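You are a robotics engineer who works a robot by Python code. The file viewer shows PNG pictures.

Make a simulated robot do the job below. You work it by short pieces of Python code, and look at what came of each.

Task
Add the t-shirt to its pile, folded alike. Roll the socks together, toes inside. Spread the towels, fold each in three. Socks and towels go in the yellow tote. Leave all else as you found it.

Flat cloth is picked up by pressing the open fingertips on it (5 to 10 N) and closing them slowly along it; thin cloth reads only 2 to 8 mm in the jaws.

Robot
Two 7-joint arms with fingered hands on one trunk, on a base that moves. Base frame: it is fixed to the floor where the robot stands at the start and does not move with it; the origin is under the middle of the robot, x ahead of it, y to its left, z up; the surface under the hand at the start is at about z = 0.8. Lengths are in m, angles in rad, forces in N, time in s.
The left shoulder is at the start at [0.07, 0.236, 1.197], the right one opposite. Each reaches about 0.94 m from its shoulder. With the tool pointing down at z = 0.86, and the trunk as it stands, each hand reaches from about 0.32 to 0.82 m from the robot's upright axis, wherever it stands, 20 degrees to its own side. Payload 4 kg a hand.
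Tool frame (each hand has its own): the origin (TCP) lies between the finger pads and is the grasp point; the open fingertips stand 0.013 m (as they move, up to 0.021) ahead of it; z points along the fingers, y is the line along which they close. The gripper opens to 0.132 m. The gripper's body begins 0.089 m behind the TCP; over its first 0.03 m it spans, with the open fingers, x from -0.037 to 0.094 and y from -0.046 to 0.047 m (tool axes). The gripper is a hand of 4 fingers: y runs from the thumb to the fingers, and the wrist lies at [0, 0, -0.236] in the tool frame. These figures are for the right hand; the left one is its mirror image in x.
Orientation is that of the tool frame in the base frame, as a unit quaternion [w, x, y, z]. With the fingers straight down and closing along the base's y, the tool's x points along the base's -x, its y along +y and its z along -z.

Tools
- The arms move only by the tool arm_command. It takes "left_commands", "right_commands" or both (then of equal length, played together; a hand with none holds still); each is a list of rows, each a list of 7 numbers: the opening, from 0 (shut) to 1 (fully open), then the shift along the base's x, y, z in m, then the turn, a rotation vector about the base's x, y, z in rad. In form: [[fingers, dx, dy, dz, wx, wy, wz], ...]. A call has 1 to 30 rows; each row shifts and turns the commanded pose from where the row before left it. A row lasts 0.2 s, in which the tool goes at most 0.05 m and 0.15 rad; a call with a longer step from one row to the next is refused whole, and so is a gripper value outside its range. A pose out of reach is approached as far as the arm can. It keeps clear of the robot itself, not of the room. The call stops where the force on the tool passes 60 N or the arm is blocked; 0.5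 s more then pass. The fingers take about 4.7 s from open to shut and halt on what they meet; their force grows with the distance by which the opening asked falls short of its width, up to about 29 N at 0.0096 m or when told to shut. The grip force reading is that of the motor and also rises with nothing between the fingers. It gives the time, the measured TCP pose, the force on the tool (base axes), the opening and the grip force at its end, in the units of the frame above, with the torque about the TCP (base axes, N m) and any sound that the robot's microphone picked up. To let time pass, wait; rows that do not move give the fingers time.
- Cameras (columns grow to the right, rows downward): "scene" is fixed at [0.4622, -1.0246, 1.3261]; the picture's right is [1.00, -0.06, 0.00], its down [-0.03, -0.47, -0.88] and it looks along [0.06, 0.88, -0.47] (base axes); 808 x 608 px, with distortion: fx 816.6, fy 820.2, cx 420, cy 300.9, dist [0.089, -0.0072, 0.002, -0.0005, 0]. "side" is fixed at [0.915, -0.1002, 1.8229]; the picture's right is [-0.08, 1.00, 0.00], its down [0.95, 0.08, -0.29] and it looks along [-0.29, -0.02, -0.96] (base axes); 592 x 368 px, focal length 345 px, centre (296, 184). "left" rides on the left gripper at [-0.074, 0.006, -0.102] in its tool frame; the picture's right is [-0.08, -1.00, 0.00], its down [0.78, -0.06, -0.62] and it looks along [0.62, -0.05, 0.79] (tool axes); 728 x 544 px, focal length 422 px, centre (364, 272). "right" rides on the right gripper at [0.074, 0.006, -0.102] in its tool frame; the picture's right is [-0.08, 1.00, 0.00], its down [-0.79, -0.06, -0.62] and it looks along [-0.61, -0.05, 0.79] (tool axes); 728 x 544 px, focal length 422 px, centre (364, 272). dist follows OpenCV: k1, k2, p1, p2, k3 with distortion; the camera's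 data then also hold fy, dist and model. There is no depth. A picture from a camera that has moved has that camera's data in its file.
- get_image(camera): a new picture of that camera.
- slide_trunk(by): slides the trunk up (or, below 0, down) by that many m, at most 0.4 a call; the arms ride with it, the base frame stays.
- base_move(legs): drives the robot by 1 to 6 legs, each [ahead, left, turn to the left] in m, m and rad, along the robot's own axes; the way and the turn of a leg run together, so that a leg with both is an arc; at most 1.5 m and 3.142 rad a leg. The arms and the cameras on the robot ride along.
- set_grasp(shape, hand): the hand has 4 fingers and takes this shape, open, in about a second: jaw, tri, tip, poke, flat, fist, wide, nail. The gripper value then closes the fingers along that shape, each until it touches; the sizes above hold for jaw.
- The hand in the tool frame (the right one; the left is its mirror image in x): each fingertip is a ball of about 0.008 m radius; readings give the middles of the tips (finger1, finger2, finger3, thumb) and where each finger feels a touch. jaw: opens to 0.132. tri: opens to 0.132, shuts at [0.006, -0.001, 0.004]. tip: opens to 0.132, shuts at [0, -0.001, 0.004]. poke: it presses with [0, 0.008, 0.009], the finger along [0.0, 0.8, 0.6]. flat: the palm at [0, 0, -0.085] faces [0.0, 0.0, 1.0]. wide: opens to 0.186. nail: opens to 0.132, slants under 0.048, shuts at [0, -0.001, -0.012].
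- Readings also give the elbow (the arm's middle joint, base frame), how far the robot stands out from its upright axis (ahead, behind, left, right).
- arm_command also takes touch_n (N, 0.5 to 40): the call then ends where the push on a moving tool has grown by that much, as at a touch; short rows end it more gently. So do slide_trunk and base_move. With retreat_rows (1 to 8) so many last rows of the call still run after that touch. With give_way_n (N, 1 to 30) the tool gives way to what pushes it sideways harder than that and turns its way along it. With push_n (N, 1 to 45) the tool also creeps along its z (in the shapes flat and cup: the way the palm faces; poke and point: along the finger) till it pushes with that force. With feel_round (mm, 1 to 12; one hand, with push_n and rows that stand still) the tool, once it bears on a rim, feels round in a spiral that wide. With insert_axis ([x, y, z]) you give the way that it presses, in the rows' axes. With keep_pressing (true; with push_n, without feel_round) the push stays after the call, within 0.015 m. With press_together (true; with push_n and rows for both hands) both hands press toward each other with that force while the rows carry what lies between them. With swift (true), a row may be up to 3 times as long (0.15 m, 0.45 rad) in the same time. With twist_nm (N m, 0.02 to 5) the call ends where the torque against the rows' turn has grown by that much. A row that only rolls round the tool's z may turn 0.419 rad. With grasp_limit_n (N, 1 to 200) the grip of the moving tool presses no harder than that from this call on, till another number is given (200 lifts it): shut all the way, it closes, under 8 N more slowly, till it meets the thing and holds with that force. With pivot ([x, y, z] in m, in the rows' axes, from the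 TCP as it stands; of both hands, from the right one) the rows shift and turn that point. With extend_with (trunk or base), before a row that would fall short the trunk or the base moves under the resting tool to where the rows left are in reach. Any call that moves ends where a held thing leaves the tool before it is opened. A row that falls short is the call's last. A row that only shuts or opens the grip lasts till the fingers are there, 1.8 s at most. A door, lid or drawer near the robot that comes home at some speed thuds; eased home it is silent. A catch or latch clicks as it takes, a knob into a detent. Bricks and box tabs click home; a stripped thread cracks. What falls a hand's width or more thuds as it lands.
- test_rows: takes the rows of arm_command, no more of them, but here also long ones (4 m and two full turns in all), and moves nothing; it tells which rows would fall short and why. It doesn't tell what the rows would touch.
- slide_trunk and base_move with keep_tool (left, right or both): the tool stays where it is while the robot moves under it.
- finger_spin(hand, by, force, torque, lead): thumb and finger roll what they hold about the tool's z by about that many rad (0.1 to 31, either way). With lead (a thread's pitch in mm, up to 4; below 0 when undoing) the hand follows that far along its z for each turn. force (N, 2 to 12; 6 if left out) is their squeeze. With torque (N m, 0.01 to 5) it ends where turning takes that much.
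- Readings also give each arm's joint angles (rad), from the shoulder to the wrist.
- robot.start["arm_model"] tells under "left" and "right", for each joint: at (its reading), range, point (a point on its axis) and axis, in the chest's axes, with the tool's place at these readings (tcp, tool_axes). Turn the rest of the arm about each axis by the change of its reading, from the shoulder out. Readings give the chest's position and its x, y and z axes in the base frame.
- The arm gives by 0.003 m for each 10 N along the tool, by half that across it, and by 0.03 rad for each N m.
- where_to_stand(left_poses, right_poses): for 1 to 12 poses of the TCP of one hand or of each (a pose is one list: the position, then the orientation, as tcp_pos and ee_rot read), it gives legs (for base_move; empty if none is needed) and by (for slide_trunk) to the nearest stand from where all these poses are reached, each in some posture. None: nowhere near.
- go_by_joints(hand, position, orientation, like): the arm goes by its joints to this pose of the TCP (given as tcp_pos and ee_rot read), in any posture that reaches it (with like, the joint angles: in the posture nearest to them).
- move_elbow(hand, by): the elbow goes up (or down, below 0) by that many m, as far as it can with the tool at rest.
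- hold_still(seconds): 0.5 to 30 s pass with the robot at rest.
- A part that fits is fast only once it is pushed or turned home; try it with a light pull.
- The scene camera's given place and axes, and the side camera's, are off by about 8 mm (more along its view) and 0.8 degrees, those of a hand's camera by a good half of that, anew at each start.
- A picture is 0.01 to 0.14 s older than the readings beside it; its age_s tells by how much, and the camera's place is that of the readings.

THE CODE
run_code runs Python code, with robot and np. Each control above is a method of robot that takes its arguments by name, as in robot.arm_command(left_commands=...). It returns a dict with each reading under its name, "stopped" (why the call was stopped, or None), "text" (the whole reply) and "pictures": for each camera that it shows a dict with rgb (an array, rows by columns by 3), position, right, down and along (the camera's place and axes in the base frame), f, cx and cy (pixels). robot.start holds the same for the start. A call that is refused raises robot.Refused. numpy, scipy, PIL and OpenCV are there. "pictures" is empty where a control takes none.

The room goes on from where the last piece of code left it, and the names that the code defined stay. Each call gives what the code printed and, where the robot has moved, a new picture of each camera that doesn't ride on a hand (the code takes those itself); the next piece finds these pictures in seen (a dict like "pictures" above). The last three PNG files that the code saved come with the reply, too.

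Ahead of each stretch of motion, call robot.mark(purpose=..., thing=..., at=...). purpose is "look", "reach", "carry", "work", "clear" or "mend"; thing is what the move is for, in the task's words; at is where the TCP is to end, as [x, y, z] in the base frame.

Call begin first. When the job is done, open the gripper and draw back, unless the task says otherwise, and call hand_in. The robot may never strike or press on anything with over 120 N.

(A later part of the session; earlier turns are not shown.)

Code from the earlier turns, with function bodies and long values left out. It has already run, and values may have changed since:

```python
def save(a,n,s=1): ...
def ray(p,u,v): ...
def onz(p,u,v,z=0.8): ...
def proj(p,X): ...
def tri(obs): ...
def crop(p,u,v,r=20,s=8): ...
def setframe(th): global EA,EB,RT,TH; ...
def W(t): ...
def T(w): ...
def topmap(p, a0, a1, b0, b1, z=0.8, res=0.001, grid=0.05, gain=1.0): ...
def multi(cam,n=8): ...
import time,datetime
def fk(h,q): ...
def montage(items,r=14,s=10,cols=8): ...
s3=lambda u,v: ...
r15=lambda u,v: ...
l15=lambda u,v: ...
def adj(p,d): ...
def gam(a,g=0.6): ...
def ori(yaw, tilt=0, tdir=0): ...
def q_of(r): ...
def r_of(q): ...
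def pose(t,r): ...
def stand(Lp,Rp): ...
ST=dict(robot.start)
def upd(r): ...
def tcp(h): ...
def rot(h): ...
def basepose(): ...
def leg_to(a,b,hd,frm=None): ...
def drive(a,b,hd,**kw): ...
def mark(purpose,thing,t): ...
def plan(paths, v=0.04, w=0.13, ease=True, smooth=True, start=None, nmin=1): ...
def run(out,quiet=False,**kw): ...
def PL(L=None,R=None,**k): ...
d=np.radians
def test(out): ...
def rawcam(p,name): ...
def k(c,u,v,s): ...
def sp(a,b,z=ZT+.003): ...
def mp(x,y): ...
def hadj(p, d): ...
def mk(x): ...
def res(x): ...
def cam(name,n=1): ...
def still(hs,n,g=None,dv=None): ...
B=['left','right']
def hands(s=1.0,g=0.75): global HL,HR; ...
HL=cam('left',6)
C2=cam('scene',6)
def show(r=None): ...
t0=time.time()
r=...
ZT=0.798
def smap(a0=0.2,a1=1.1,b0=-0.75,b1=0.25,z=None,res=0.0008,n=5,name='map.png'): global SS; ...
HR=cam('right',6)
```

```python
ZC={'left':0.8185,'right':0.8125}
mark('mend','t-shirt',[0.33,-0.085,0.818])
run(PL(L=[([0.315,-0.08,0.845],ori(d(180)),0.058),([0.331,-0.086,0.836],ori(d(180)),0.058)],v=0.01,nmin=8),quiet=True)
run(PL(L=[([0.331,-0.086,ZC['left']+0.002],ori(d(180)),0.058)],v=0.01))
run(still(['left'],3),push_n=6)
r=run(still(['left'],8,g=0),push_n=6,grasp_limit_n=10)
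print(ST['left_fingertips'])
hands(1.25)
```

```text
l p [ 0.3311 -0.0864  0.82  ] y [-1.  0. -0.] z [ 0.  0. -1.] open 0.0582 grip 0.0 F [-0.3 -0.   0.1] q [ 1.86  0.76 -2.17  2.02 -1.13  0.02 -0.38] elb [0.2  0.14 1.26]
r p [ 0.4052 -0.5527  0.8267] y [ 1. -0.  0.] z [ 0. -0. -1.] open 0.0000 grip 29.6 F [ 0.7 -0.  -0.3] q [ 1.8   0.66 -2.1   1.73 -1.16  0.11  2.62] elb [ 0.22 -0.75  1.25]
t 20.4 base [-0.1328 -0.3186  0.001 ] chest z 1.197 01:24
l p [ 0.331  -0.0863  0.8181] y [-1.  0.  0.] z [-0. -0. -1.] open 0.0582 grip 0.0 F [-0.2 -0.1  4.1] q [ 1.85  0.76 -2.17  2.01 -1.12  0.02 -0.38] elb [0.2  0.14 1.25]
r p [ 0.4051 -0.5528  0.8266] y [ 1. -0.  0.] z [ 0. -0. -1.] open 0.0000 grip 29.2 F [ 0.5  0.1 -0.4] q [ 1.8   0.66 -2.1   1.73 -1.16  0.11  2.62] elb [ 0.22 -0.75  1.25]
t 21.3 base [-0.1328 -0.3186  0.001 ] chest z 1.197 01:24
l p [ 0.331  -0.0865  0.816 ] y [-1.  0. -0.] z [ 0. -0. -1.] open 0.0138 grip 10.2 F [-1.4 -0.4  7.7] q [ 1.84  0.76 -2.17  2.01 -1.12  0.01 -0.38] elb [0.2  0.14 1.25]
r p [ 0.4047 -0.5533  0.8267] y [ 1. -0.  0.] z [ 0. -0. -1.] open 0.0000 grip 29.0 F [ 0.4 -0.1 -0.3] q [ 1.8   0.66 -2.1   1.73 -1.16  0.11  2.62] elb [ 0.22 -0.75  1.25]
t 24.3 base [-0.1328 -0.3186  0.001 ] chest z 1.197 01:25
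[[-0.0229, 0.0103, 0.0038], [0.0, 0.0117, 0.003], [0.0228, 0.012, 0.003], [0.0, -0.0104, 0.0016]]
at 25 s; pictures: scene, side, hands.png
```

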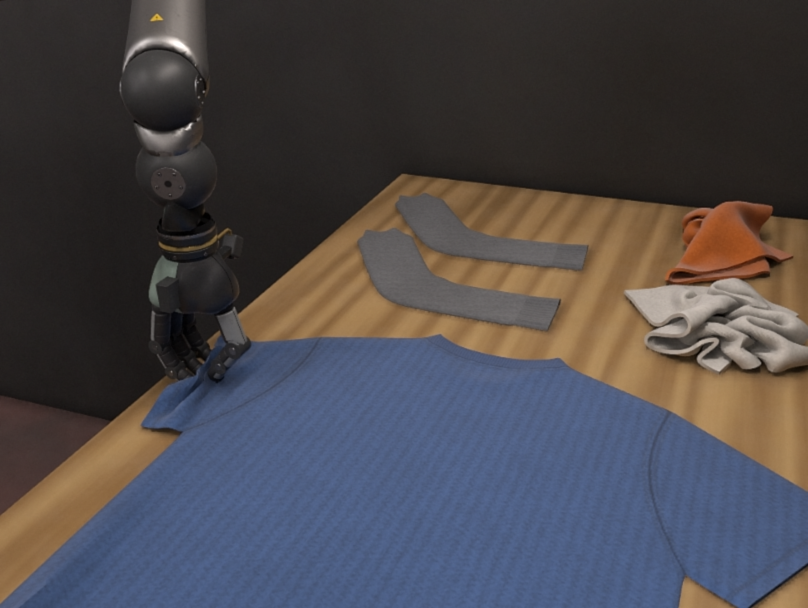

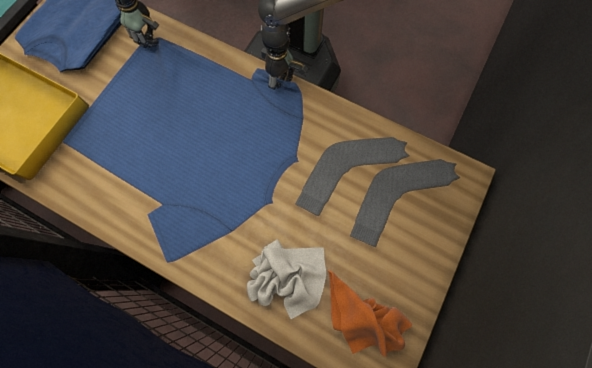

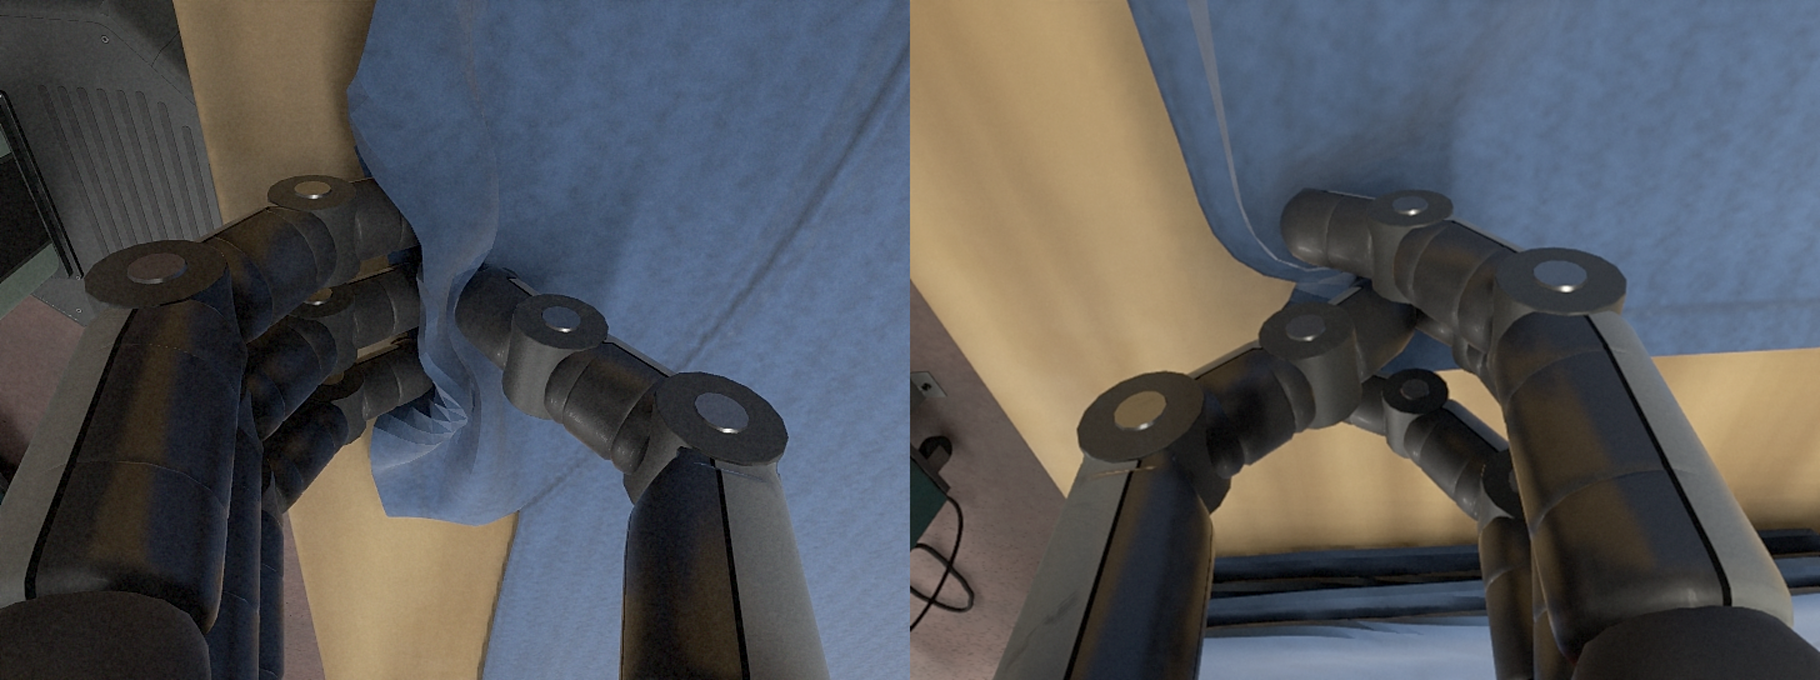

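```python
o=PL(L=[([0.326,-0.085,0.83],),([0.19,-0.06,0.835],ori(d(180),d(15),d(180)))],R=[([0.404,-0.552,0.827],),([0.268,-0.527,0.828],ori(0,d(5),d(180)))],v=0.025)
if test(o):
    mark('work','t-shirt',[0.19,-0.06,0.835])
    r=run(o);hands(1.25);smap(0.1,1.0)
```

```text
9 rows: every row is in reach
l p [ 0.1892 -0.0598  0.8325] y [-0.96 -0.    0.26] z [-0.26  0.   -0.96] open 0.0052 grip 10.0 F [-0.   0.1 -0.6] q [ 1.89  0.92 -2.2   2.28 -1.24  0.17 -0.28] elb [0.16 0.17 1.25]
r p [ 0.2689 -0.5267  0.8288] y [ 1.   -0.01 -0.08] z [-0.08 -0.   -1.  ] open 0.0000 grip 29.1 F [ 0.5  0.2 -0.3] q [ 1.81  0.76 -2.07  2.16 -1.22  0.04  2.93] elb [ 0.21 -0.77  1.25]
t 27.9 base [-0.1328 -0.3186  0.001 ] chest z 1.1967 01:26
at 28 s; pictures: scene, side, hands.png, map.png
```

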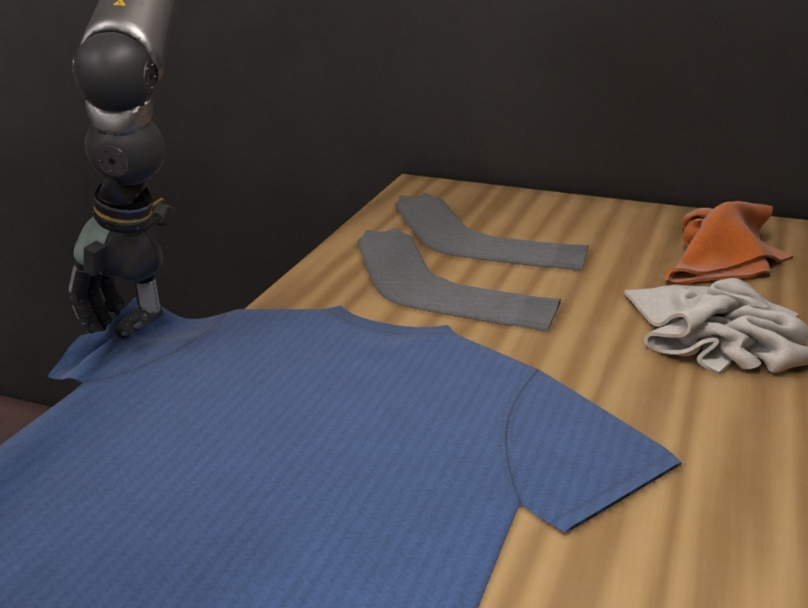

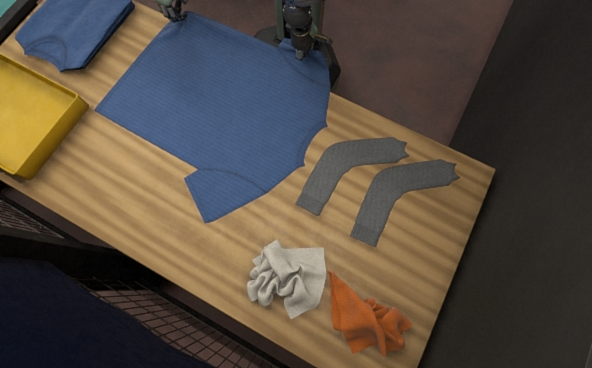

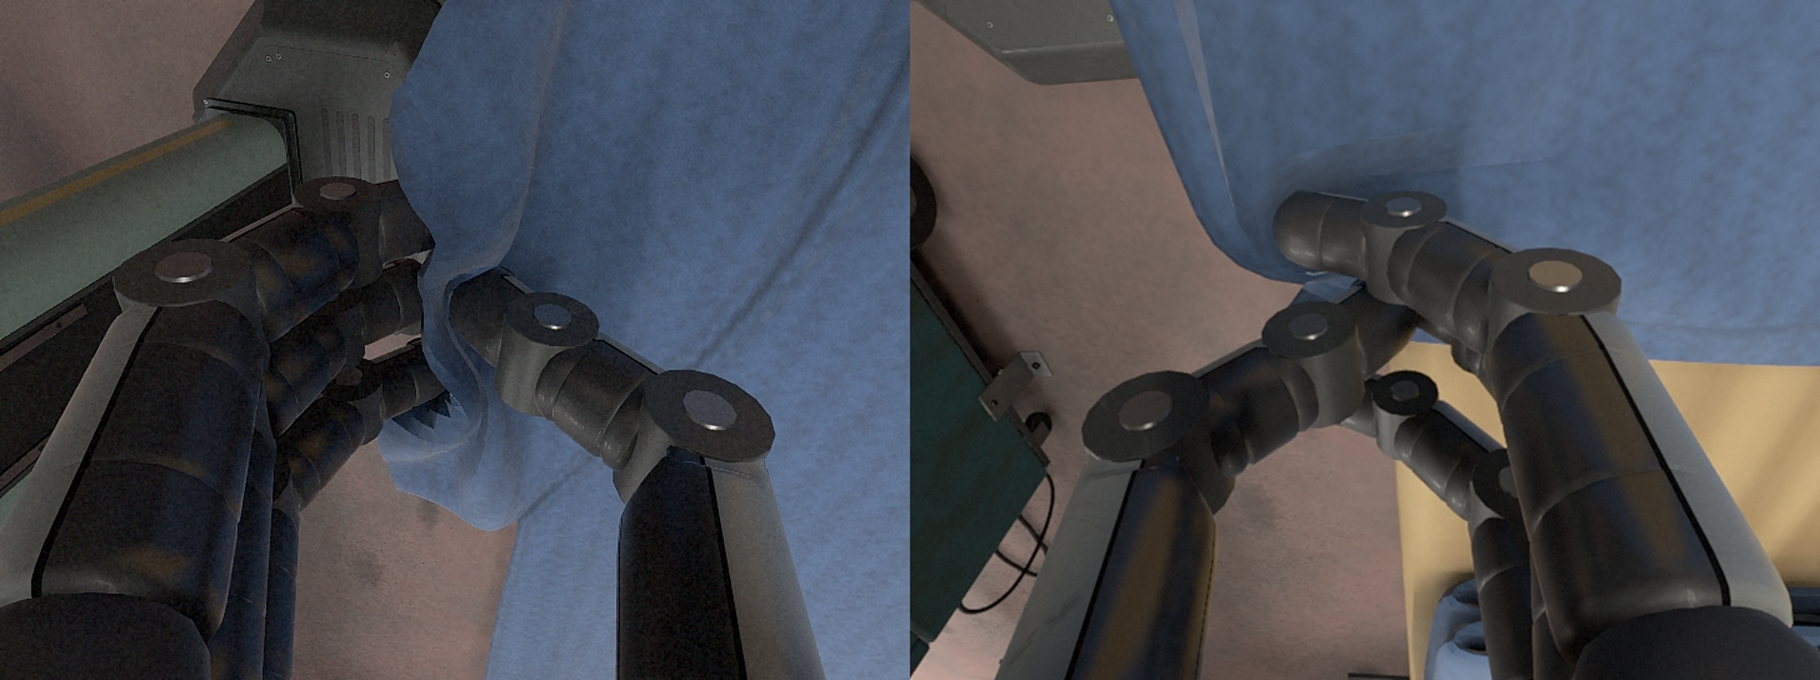

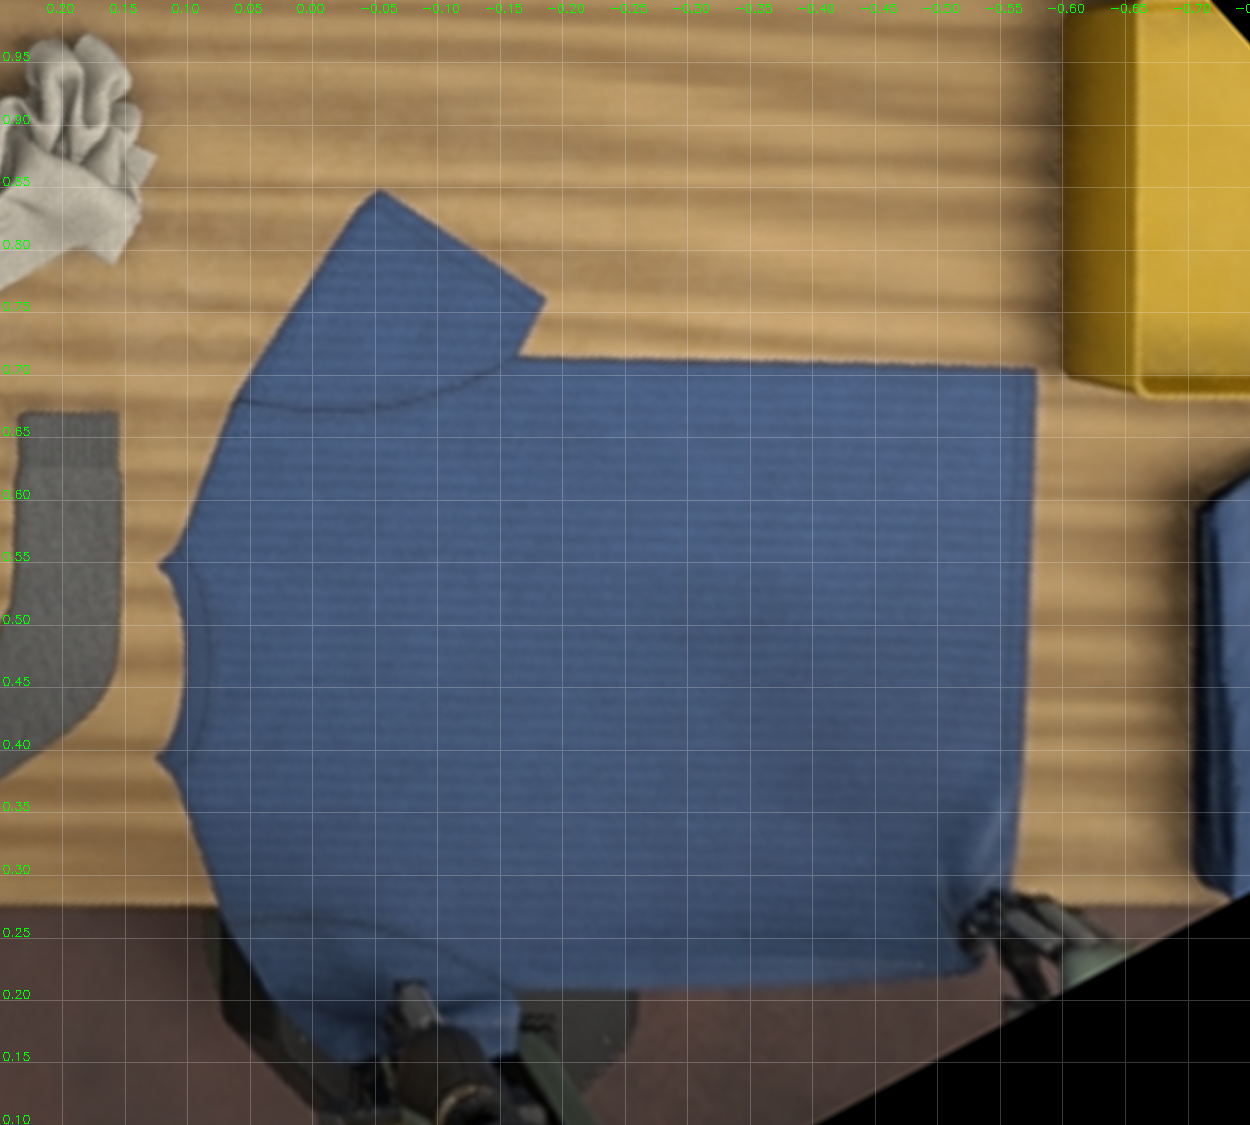

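```python
mark('work','t-shirt',[0.445,-0.06,0.845])
o=PL(L=[([0.245,-0.058,0.90],ori(d(180),d(10),d(180))),([0.33,-0.056,0.945],ori(d(180),d(5),d(180))),([0.41,-0.056,0.912],ori(d(180)))],
     R=[([0.288,-0.528,0.862],ori(0,d(3),d(180))),([0.33,-0.53,0.888],ori(0)),([0.368,-0.53,0.872],ori(0))],v=0.028)
if test(o):
    r=run(o);hands(1.25);smap(0.1,1.0)
```

```text
11 rows: every row is in reach
l p [ 0.411  -0.0564  0.9114] y [-1.   -0.   -0.01] z [ 0.01  0.   -1.  ] open 0.0052 grip 9.9 F [-0.1 -1.  -0.2] q [ 2.04  0.71 -2.17  1.77 -1.22  0.28 -0.57] elb [0.2  0.12 1.31]
r p [ 0.3676 -0.53    0.8717] y [ 1.    0.01 -0.  ] z [-0.  0. -1.] open 0.0000 grip 29.2 F [ 0.1  0.3 -0.5] q [ 1.89  0.7  -2.04  1.91 -1.24  0.14  2.75] elb [ 0.21 -0.76  1.27]
t 31.0 base [-0.1328 -0.3186  0.001 ] chest z 1.1965 01:28
at 33 s; pictures: scene, side, hands.png, map.png
```

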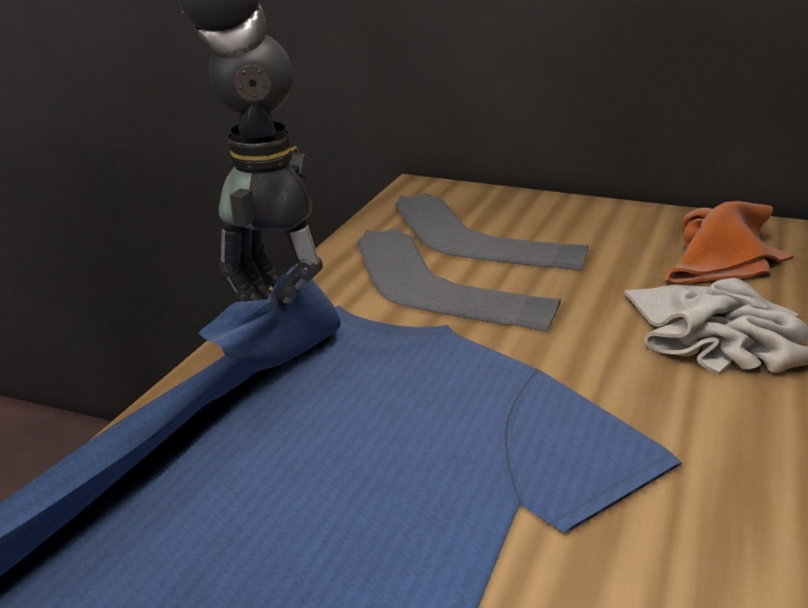

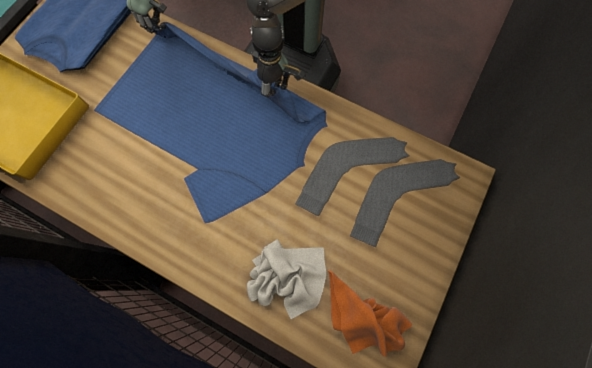

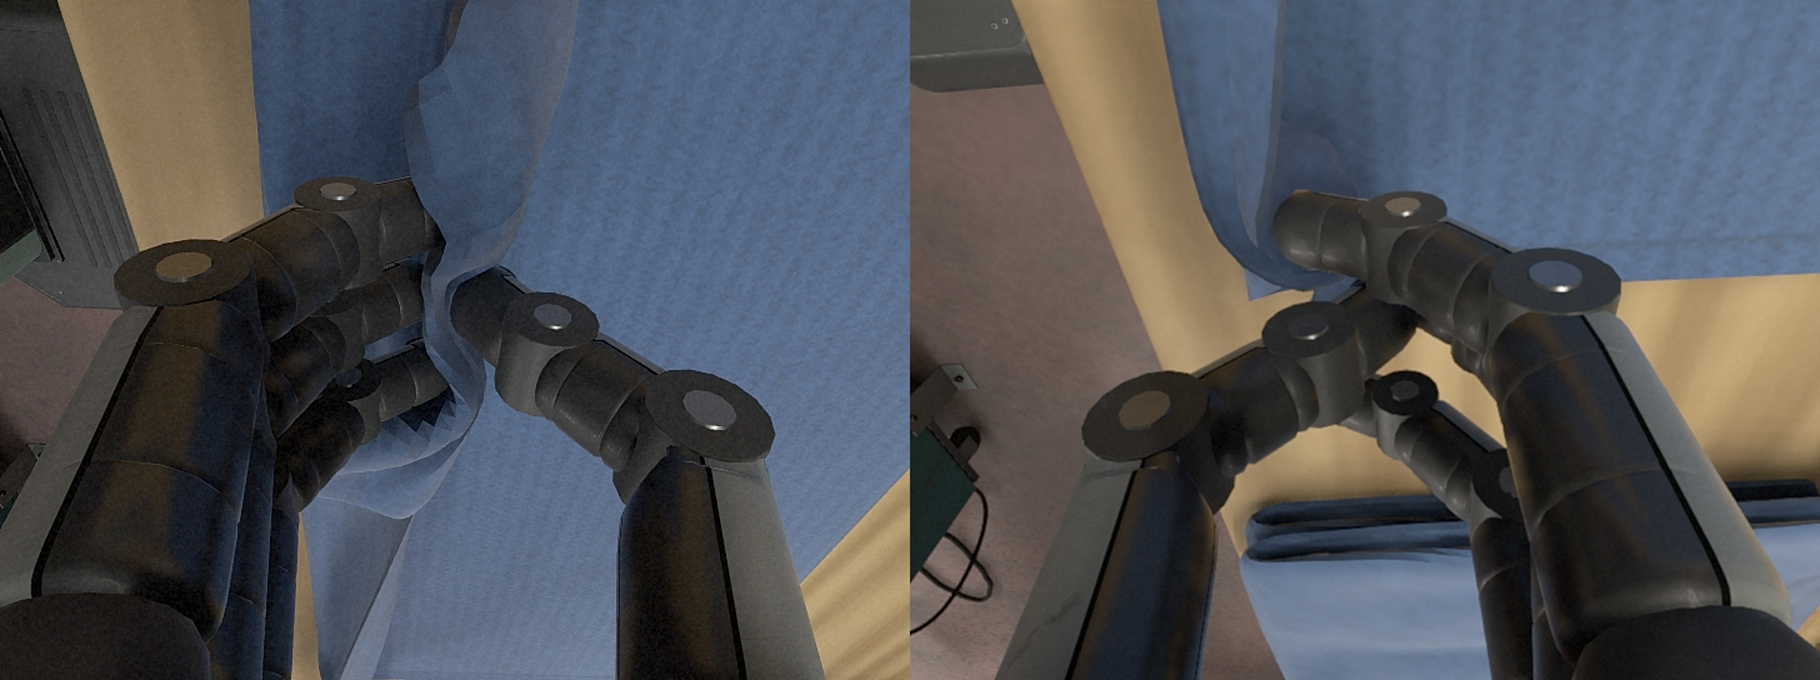

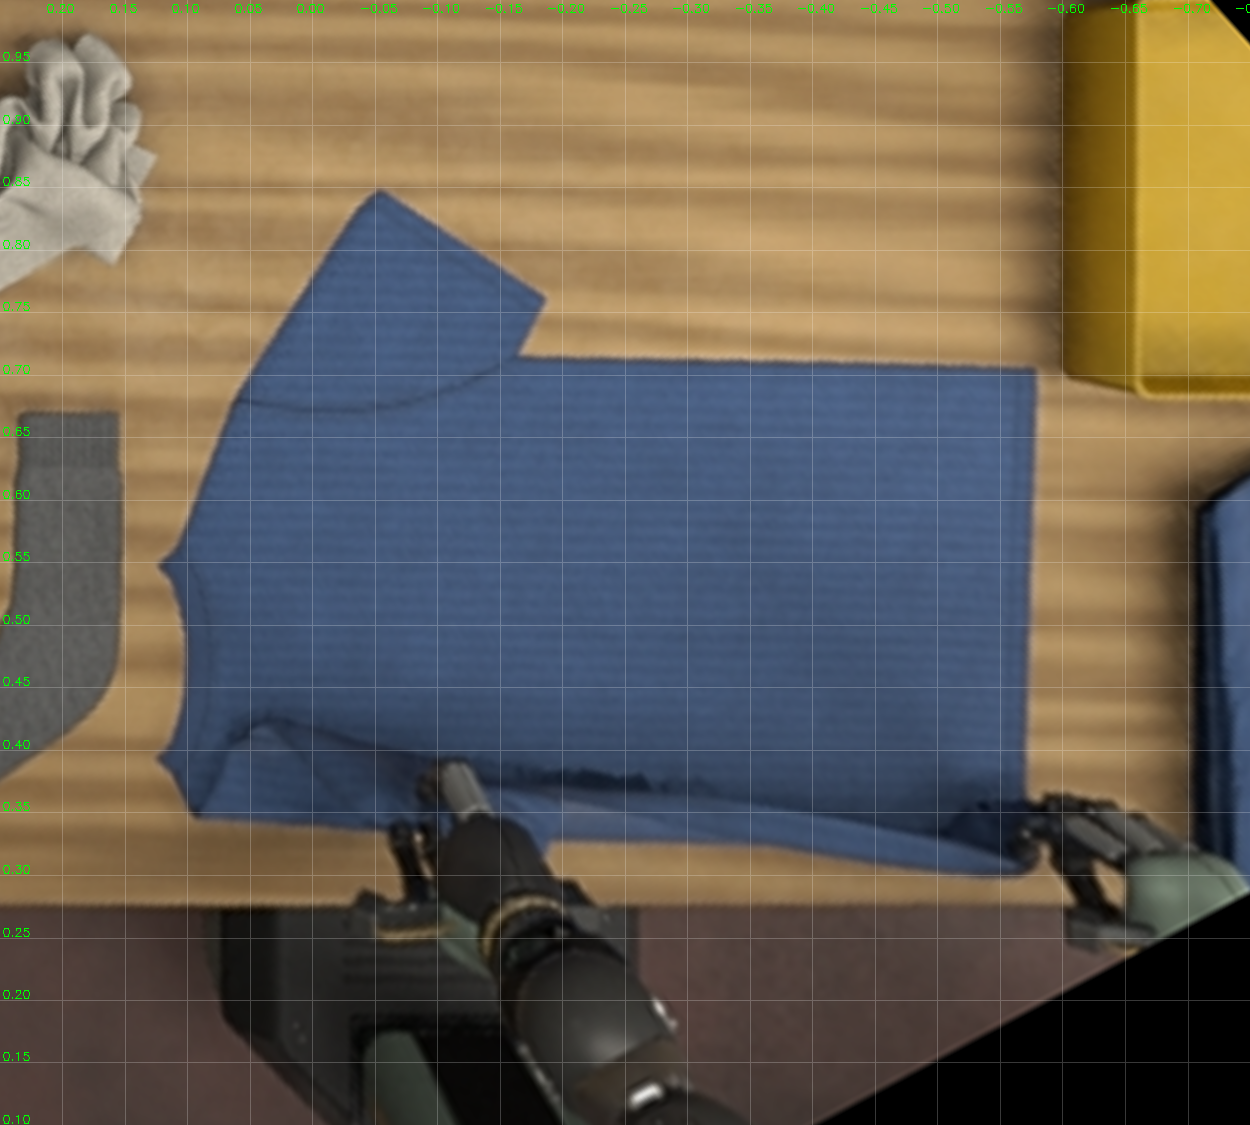

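```python
C2=cam('scene',4);save(gam(C2['rgb'][230:608,0:420],0.7),'c.png',3)
t0=ST['clock']
r=drive(0.085,-0.32,d(-8),keep_tool='both')
o=PL(L=[([0.45,-0.056,0.885],ori(d(180),d(60),d(180)))],R=[([0.378,-0.53,0.862],ori(0,d(50),d(180)))],v=0.028)
test(o)
```

```text
> cut short: leg 1
l p [ 0.4097 -0.0553  0.9122] y [-1.   -0.   -0.01] z [ 0.01 -0.   -1.  ] open 0.0052 grip 9.9 F [-0.3 -0.6  0. ] q [ 2.16  1.07 -2.18  2.33 -1.33  0.14 -0.3 ] elb [0.27 0.19 1.29]
r p [ 0.3669 -0.529   0.8717] y [ 1.    0.01 -0.  ] z [-0.  0. -1.] open 0.0000 grip 29.3 F [ 0.3  0.3 -0.1] q [ 1.89  0.73 -2.    2.31 -1.26  0.03  3.02] elb [ 0.3  -0.79  1.27]
t 36.0 base [-0.0043 -0.3199 -0.08  ] chest z 1.1974 01:30
10 rows: left hand would fall short: row 8, 9, 10 (row 8: joint 3, 5 at its end (1 is at the shoulder); short by 0.006 m and 0.105 rad; no clear posture reaches the last pose from here; it does with the base 0.1 m ahead and 0.0 to the left; it does with the tool turned by [-0.105, -0.244, 0.0] rad about the base axes; with extend_with the robot looks for a place from which the rows are in reach)
at 36 s; pictures: scene, side, c.png
```

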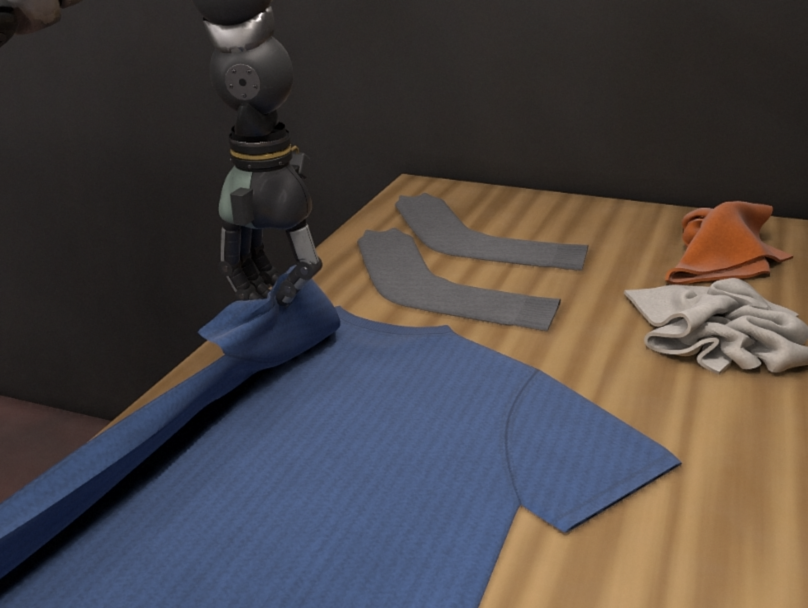

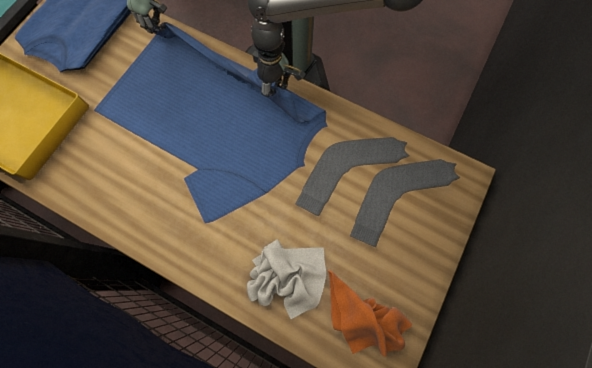

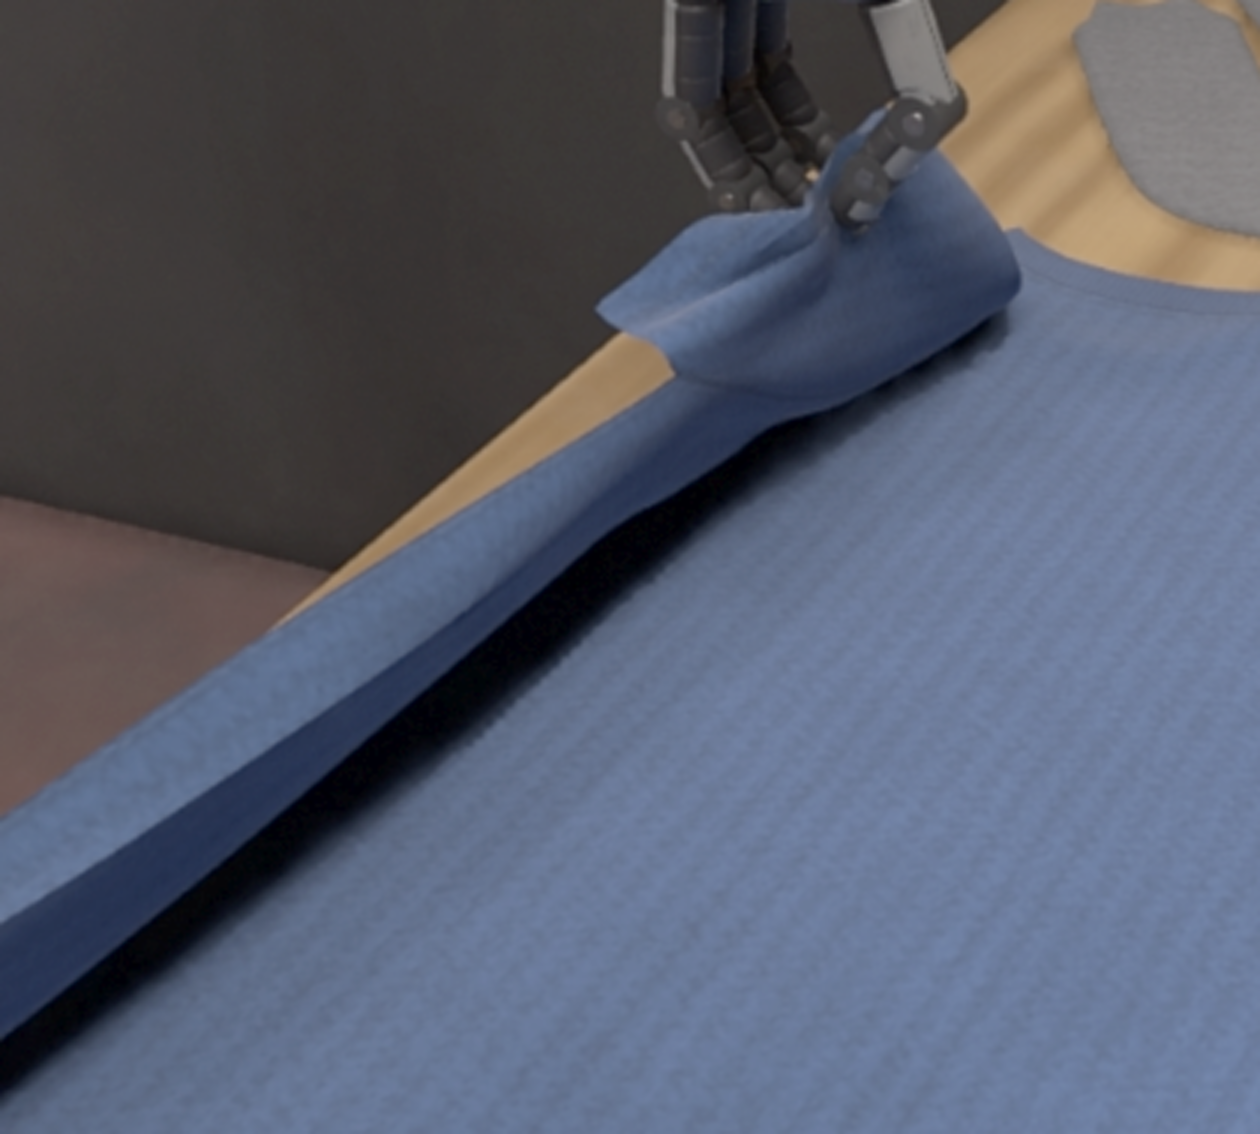

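```python
print([l for l in r['text'].split('\n') if not l.startswith(('left_','right_'))])
print(T(onz(HL,250/1.25,20/1.25,0.805)),T(onz(HL,262/1.25,200/1.25,0.805)),T(onz(HL,310/1.25,600/1.25,0.805)))
o=PL(L=[([0.447,-0.056,0.872],ori(d(180),d(48),d(180)))],R=[([0.378,-0.53,0.852],ori(0,d(48),d(180)))],v=0.028)
if test(o):
    r=run(o);hands(1.25);smap(0.1,1.0)
    C2=cam('scene',2);save(gam(C2['rgb'][230:608,0:500],0.7),'c.png',2.5)
```

```text
['clock: 36.0', 'trunk travel left (down, up): [-0.677, 0.263]', 'robot x, y, heading: [-0.1335, -0.2907, -0.497]', 'stands out: [0.45, 0.29, 0.6, 0.52]', 'chest position: [-0.1293, -0.2903, 1.1974]', 'chest axes: [[0.8785, -0.4777, -0.0027], [0.4777, 0.8785, -0.0005], [0.0026, -0.0008, 1.0]]', 'cut short: leg 1']
[ 0.3392 -0.0142  0.805 ] [ 0.3338 -0.0786  0.805 ] [ 0.322  -0.4187  0.805 ]
8 rows: left hand would fall short: row 8 (row 8: joint 3, 5 at its end (1 is at the shoulder); short by 0.005 m and 0.07 rad; another posture of the arm reaches the last pose; with extend_with the robot looks for a place from which the rows are in reach)
at 36 s; pictures: scene, side
```

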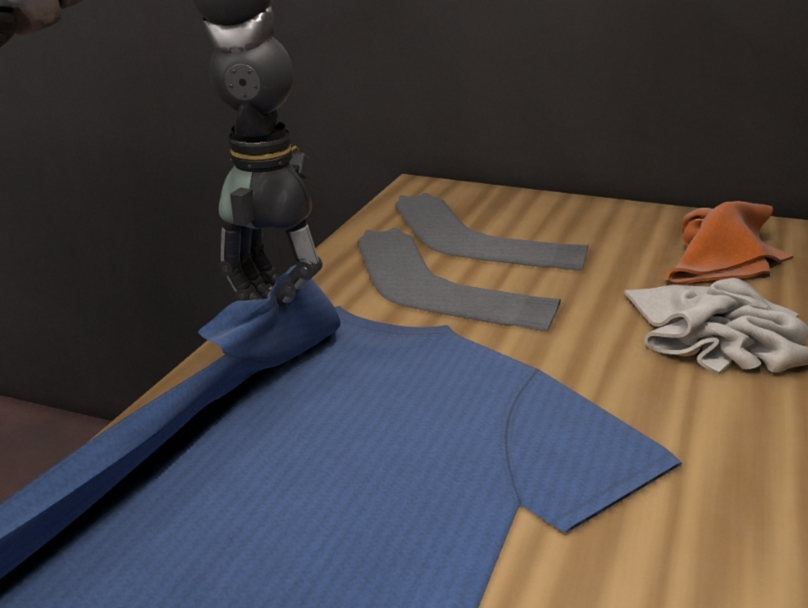

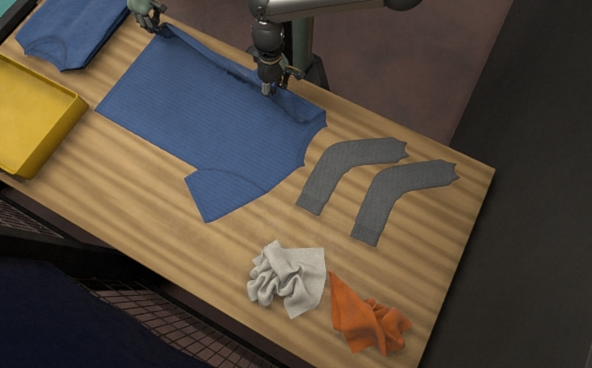

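```python
o=PL(L=[([0.452,-0.056,0.868],ori(d(180),d(40),d(180)))],R=[([0.38,-0.53,0.85],ori(0,d(45),d(180)))],v=0.028)
if test(o):
    r=run(o);hands(1.25);smap(0.1,1.0)
    C2=cam('scene',2);save(gam(C2['rgb'][230:608,0:500],0.7),'c.png',2.5)
```

```text
8 rows: every row is in reach
l p [ 0.4522 -0.0559  0.8683] y [-0.77  0.    0.64] z [-0.64 -0.   -0.77] open 0.0010 grip 10.3 F [-0.2  0.8 -1.4] q [ 1.91  0.45 -2.53  1.42 -1.37  0.96 -0.88] elb [0.41 0.02 1.28]
r p [ 0.3804 -0.5297  0.8501] y [ 0.71  0.   -0.71] z [-0.71  0.01 -0.71] open 0.0000 grip 29.0 F [ 0.6  1.  -0.1] q [ 1.81  0.23 -2.4   1.47 -1.32  0.98  2.42] elb [ 0.38 -0.64  1.26]
t 38.5 base [-0.0045 -0.3198 -0.08  ] chest z 1.1983 01:31
at 39 s; pictures: scene, side, hands.png, map.png, c.png
```

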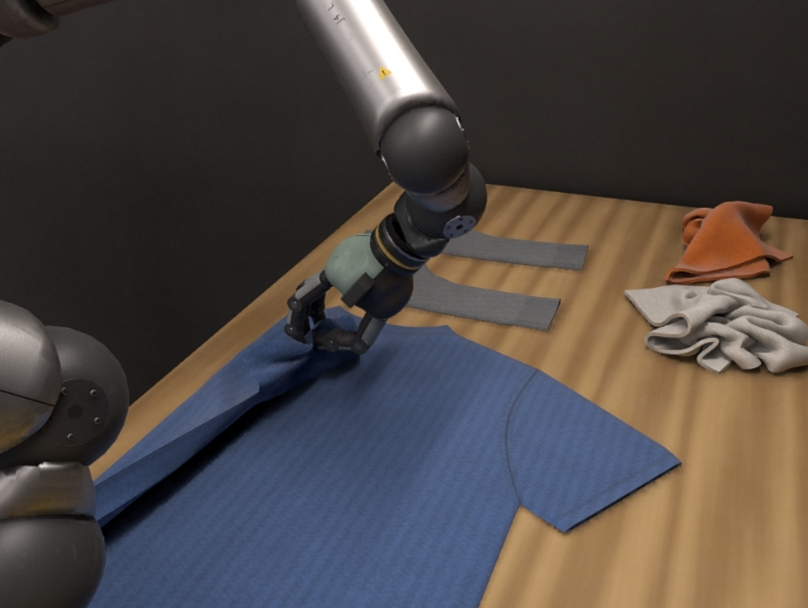

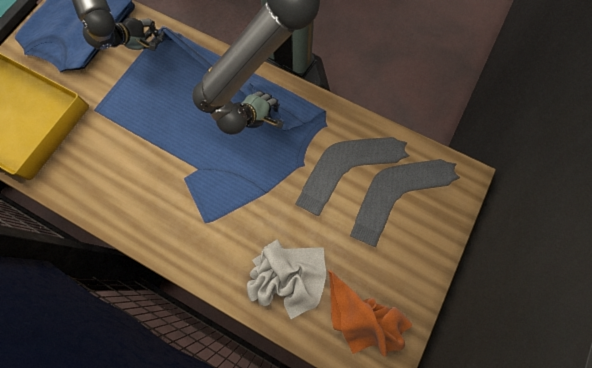

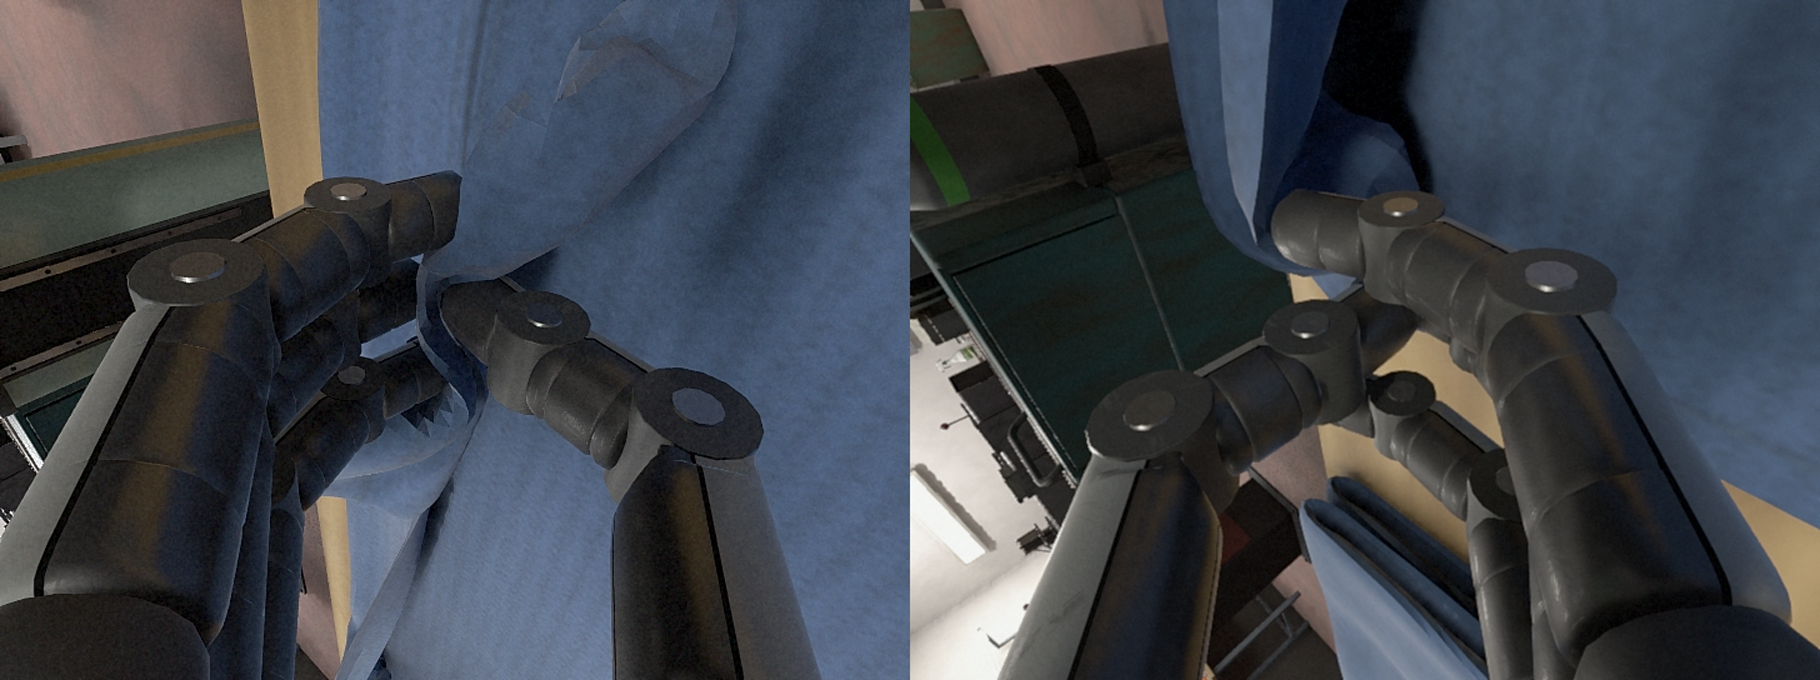

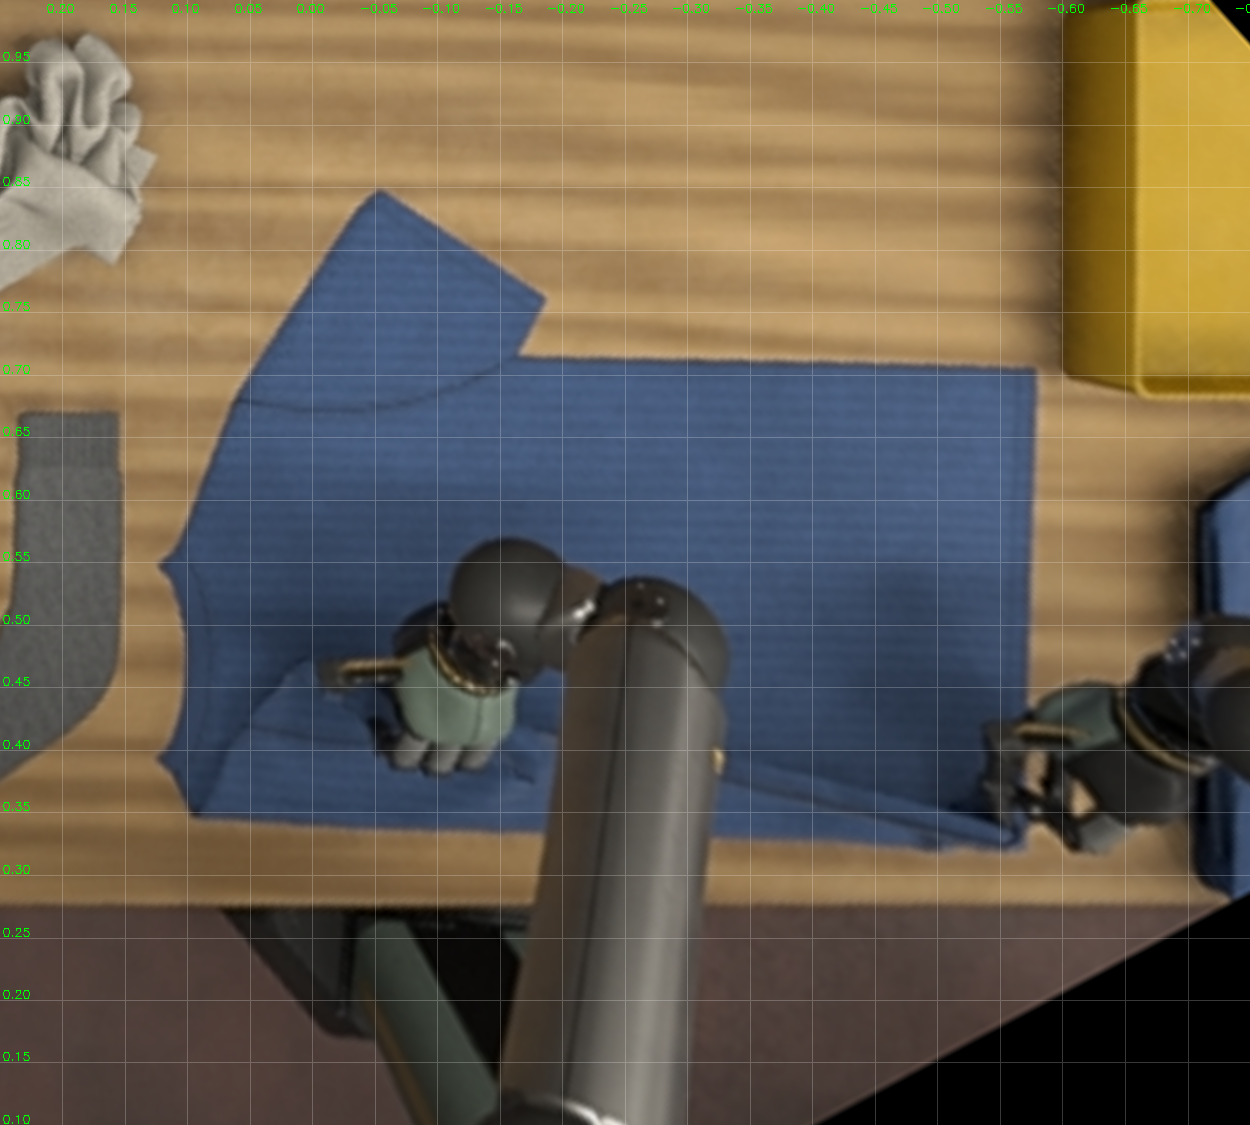

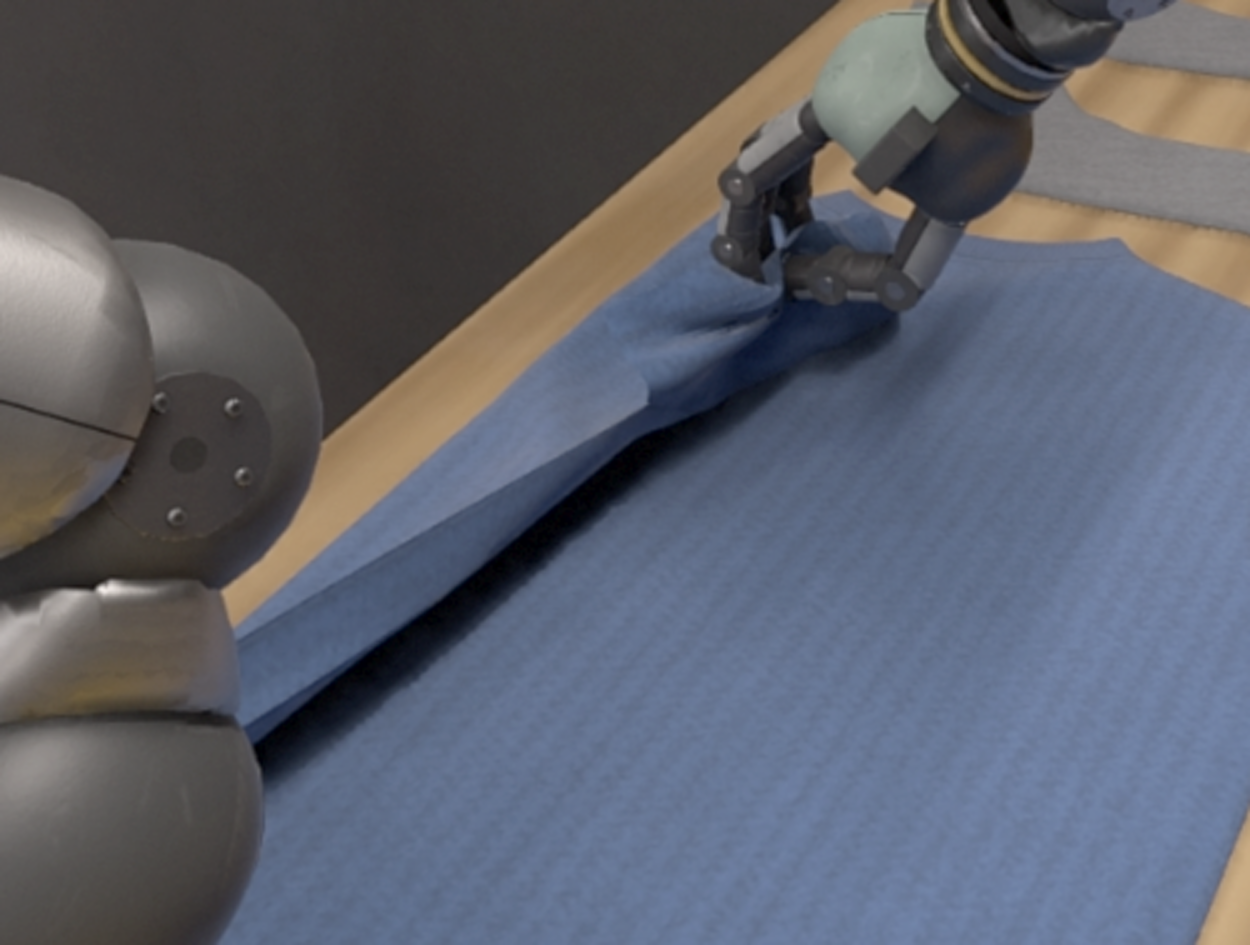

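```python
mark('clear','t-shirt',[0.54,-0.056,0.88])
run(still(B,4,g=0.028,dv=[0.006,0,-0.002]),quiet=True)
o=PL(L=[([0.50,-0.056,0.858],ori(d(180),d(25),d(180)),0.04),([0.56,-0.056,0.875],ori(d(180),d(12),d(180)),0.05)],R=[([0.425,-0.53,0.845],ori(0,d(28),d(180)),0.04),([0.485,-0.53,0.865],ori(0,d(14),d(180)),0.05)],v=0.022)
if test(o):
    r=run(o);hands(1.25);smap(0.1,1.0)
    C2=cam('scene',2);save(gam(C2['rgb'][230:608,0:500],0.7),'c.png',2.5)
```

```text
7 rows: every row is in reach
l p [ 0.5594 -0.0562  0.8753] y [-0.98  0.    0.21] z [-0.21 -0.   -0.98] open 0.0489 grip 0.0 F [-0.1  0.4 -0.5] q [ 1.98  0.61 -2.34  1.5  -1.21  0.53 -0.7 ] elb [0.38 0.07 1.3 ]
r p [ 0.4852 -0.5301  0.8652] y [ 0.97  0.   -0.25] z [-0.25 -0.   -0.97] open 0.0489 grip 0.0 F [0.6 0.2 0.2] q [ 1.91  0.42 -2.19  1.62 -1.21  0.5   2.62] elb [ 0.35 -0.7   1.29]
t 42.7 base [-0.0045 -0.3198 -0.08  ] chest z 1.1974 01:32
at 43 s; pictures: scene, side, hands.png, map.png, c.png
```

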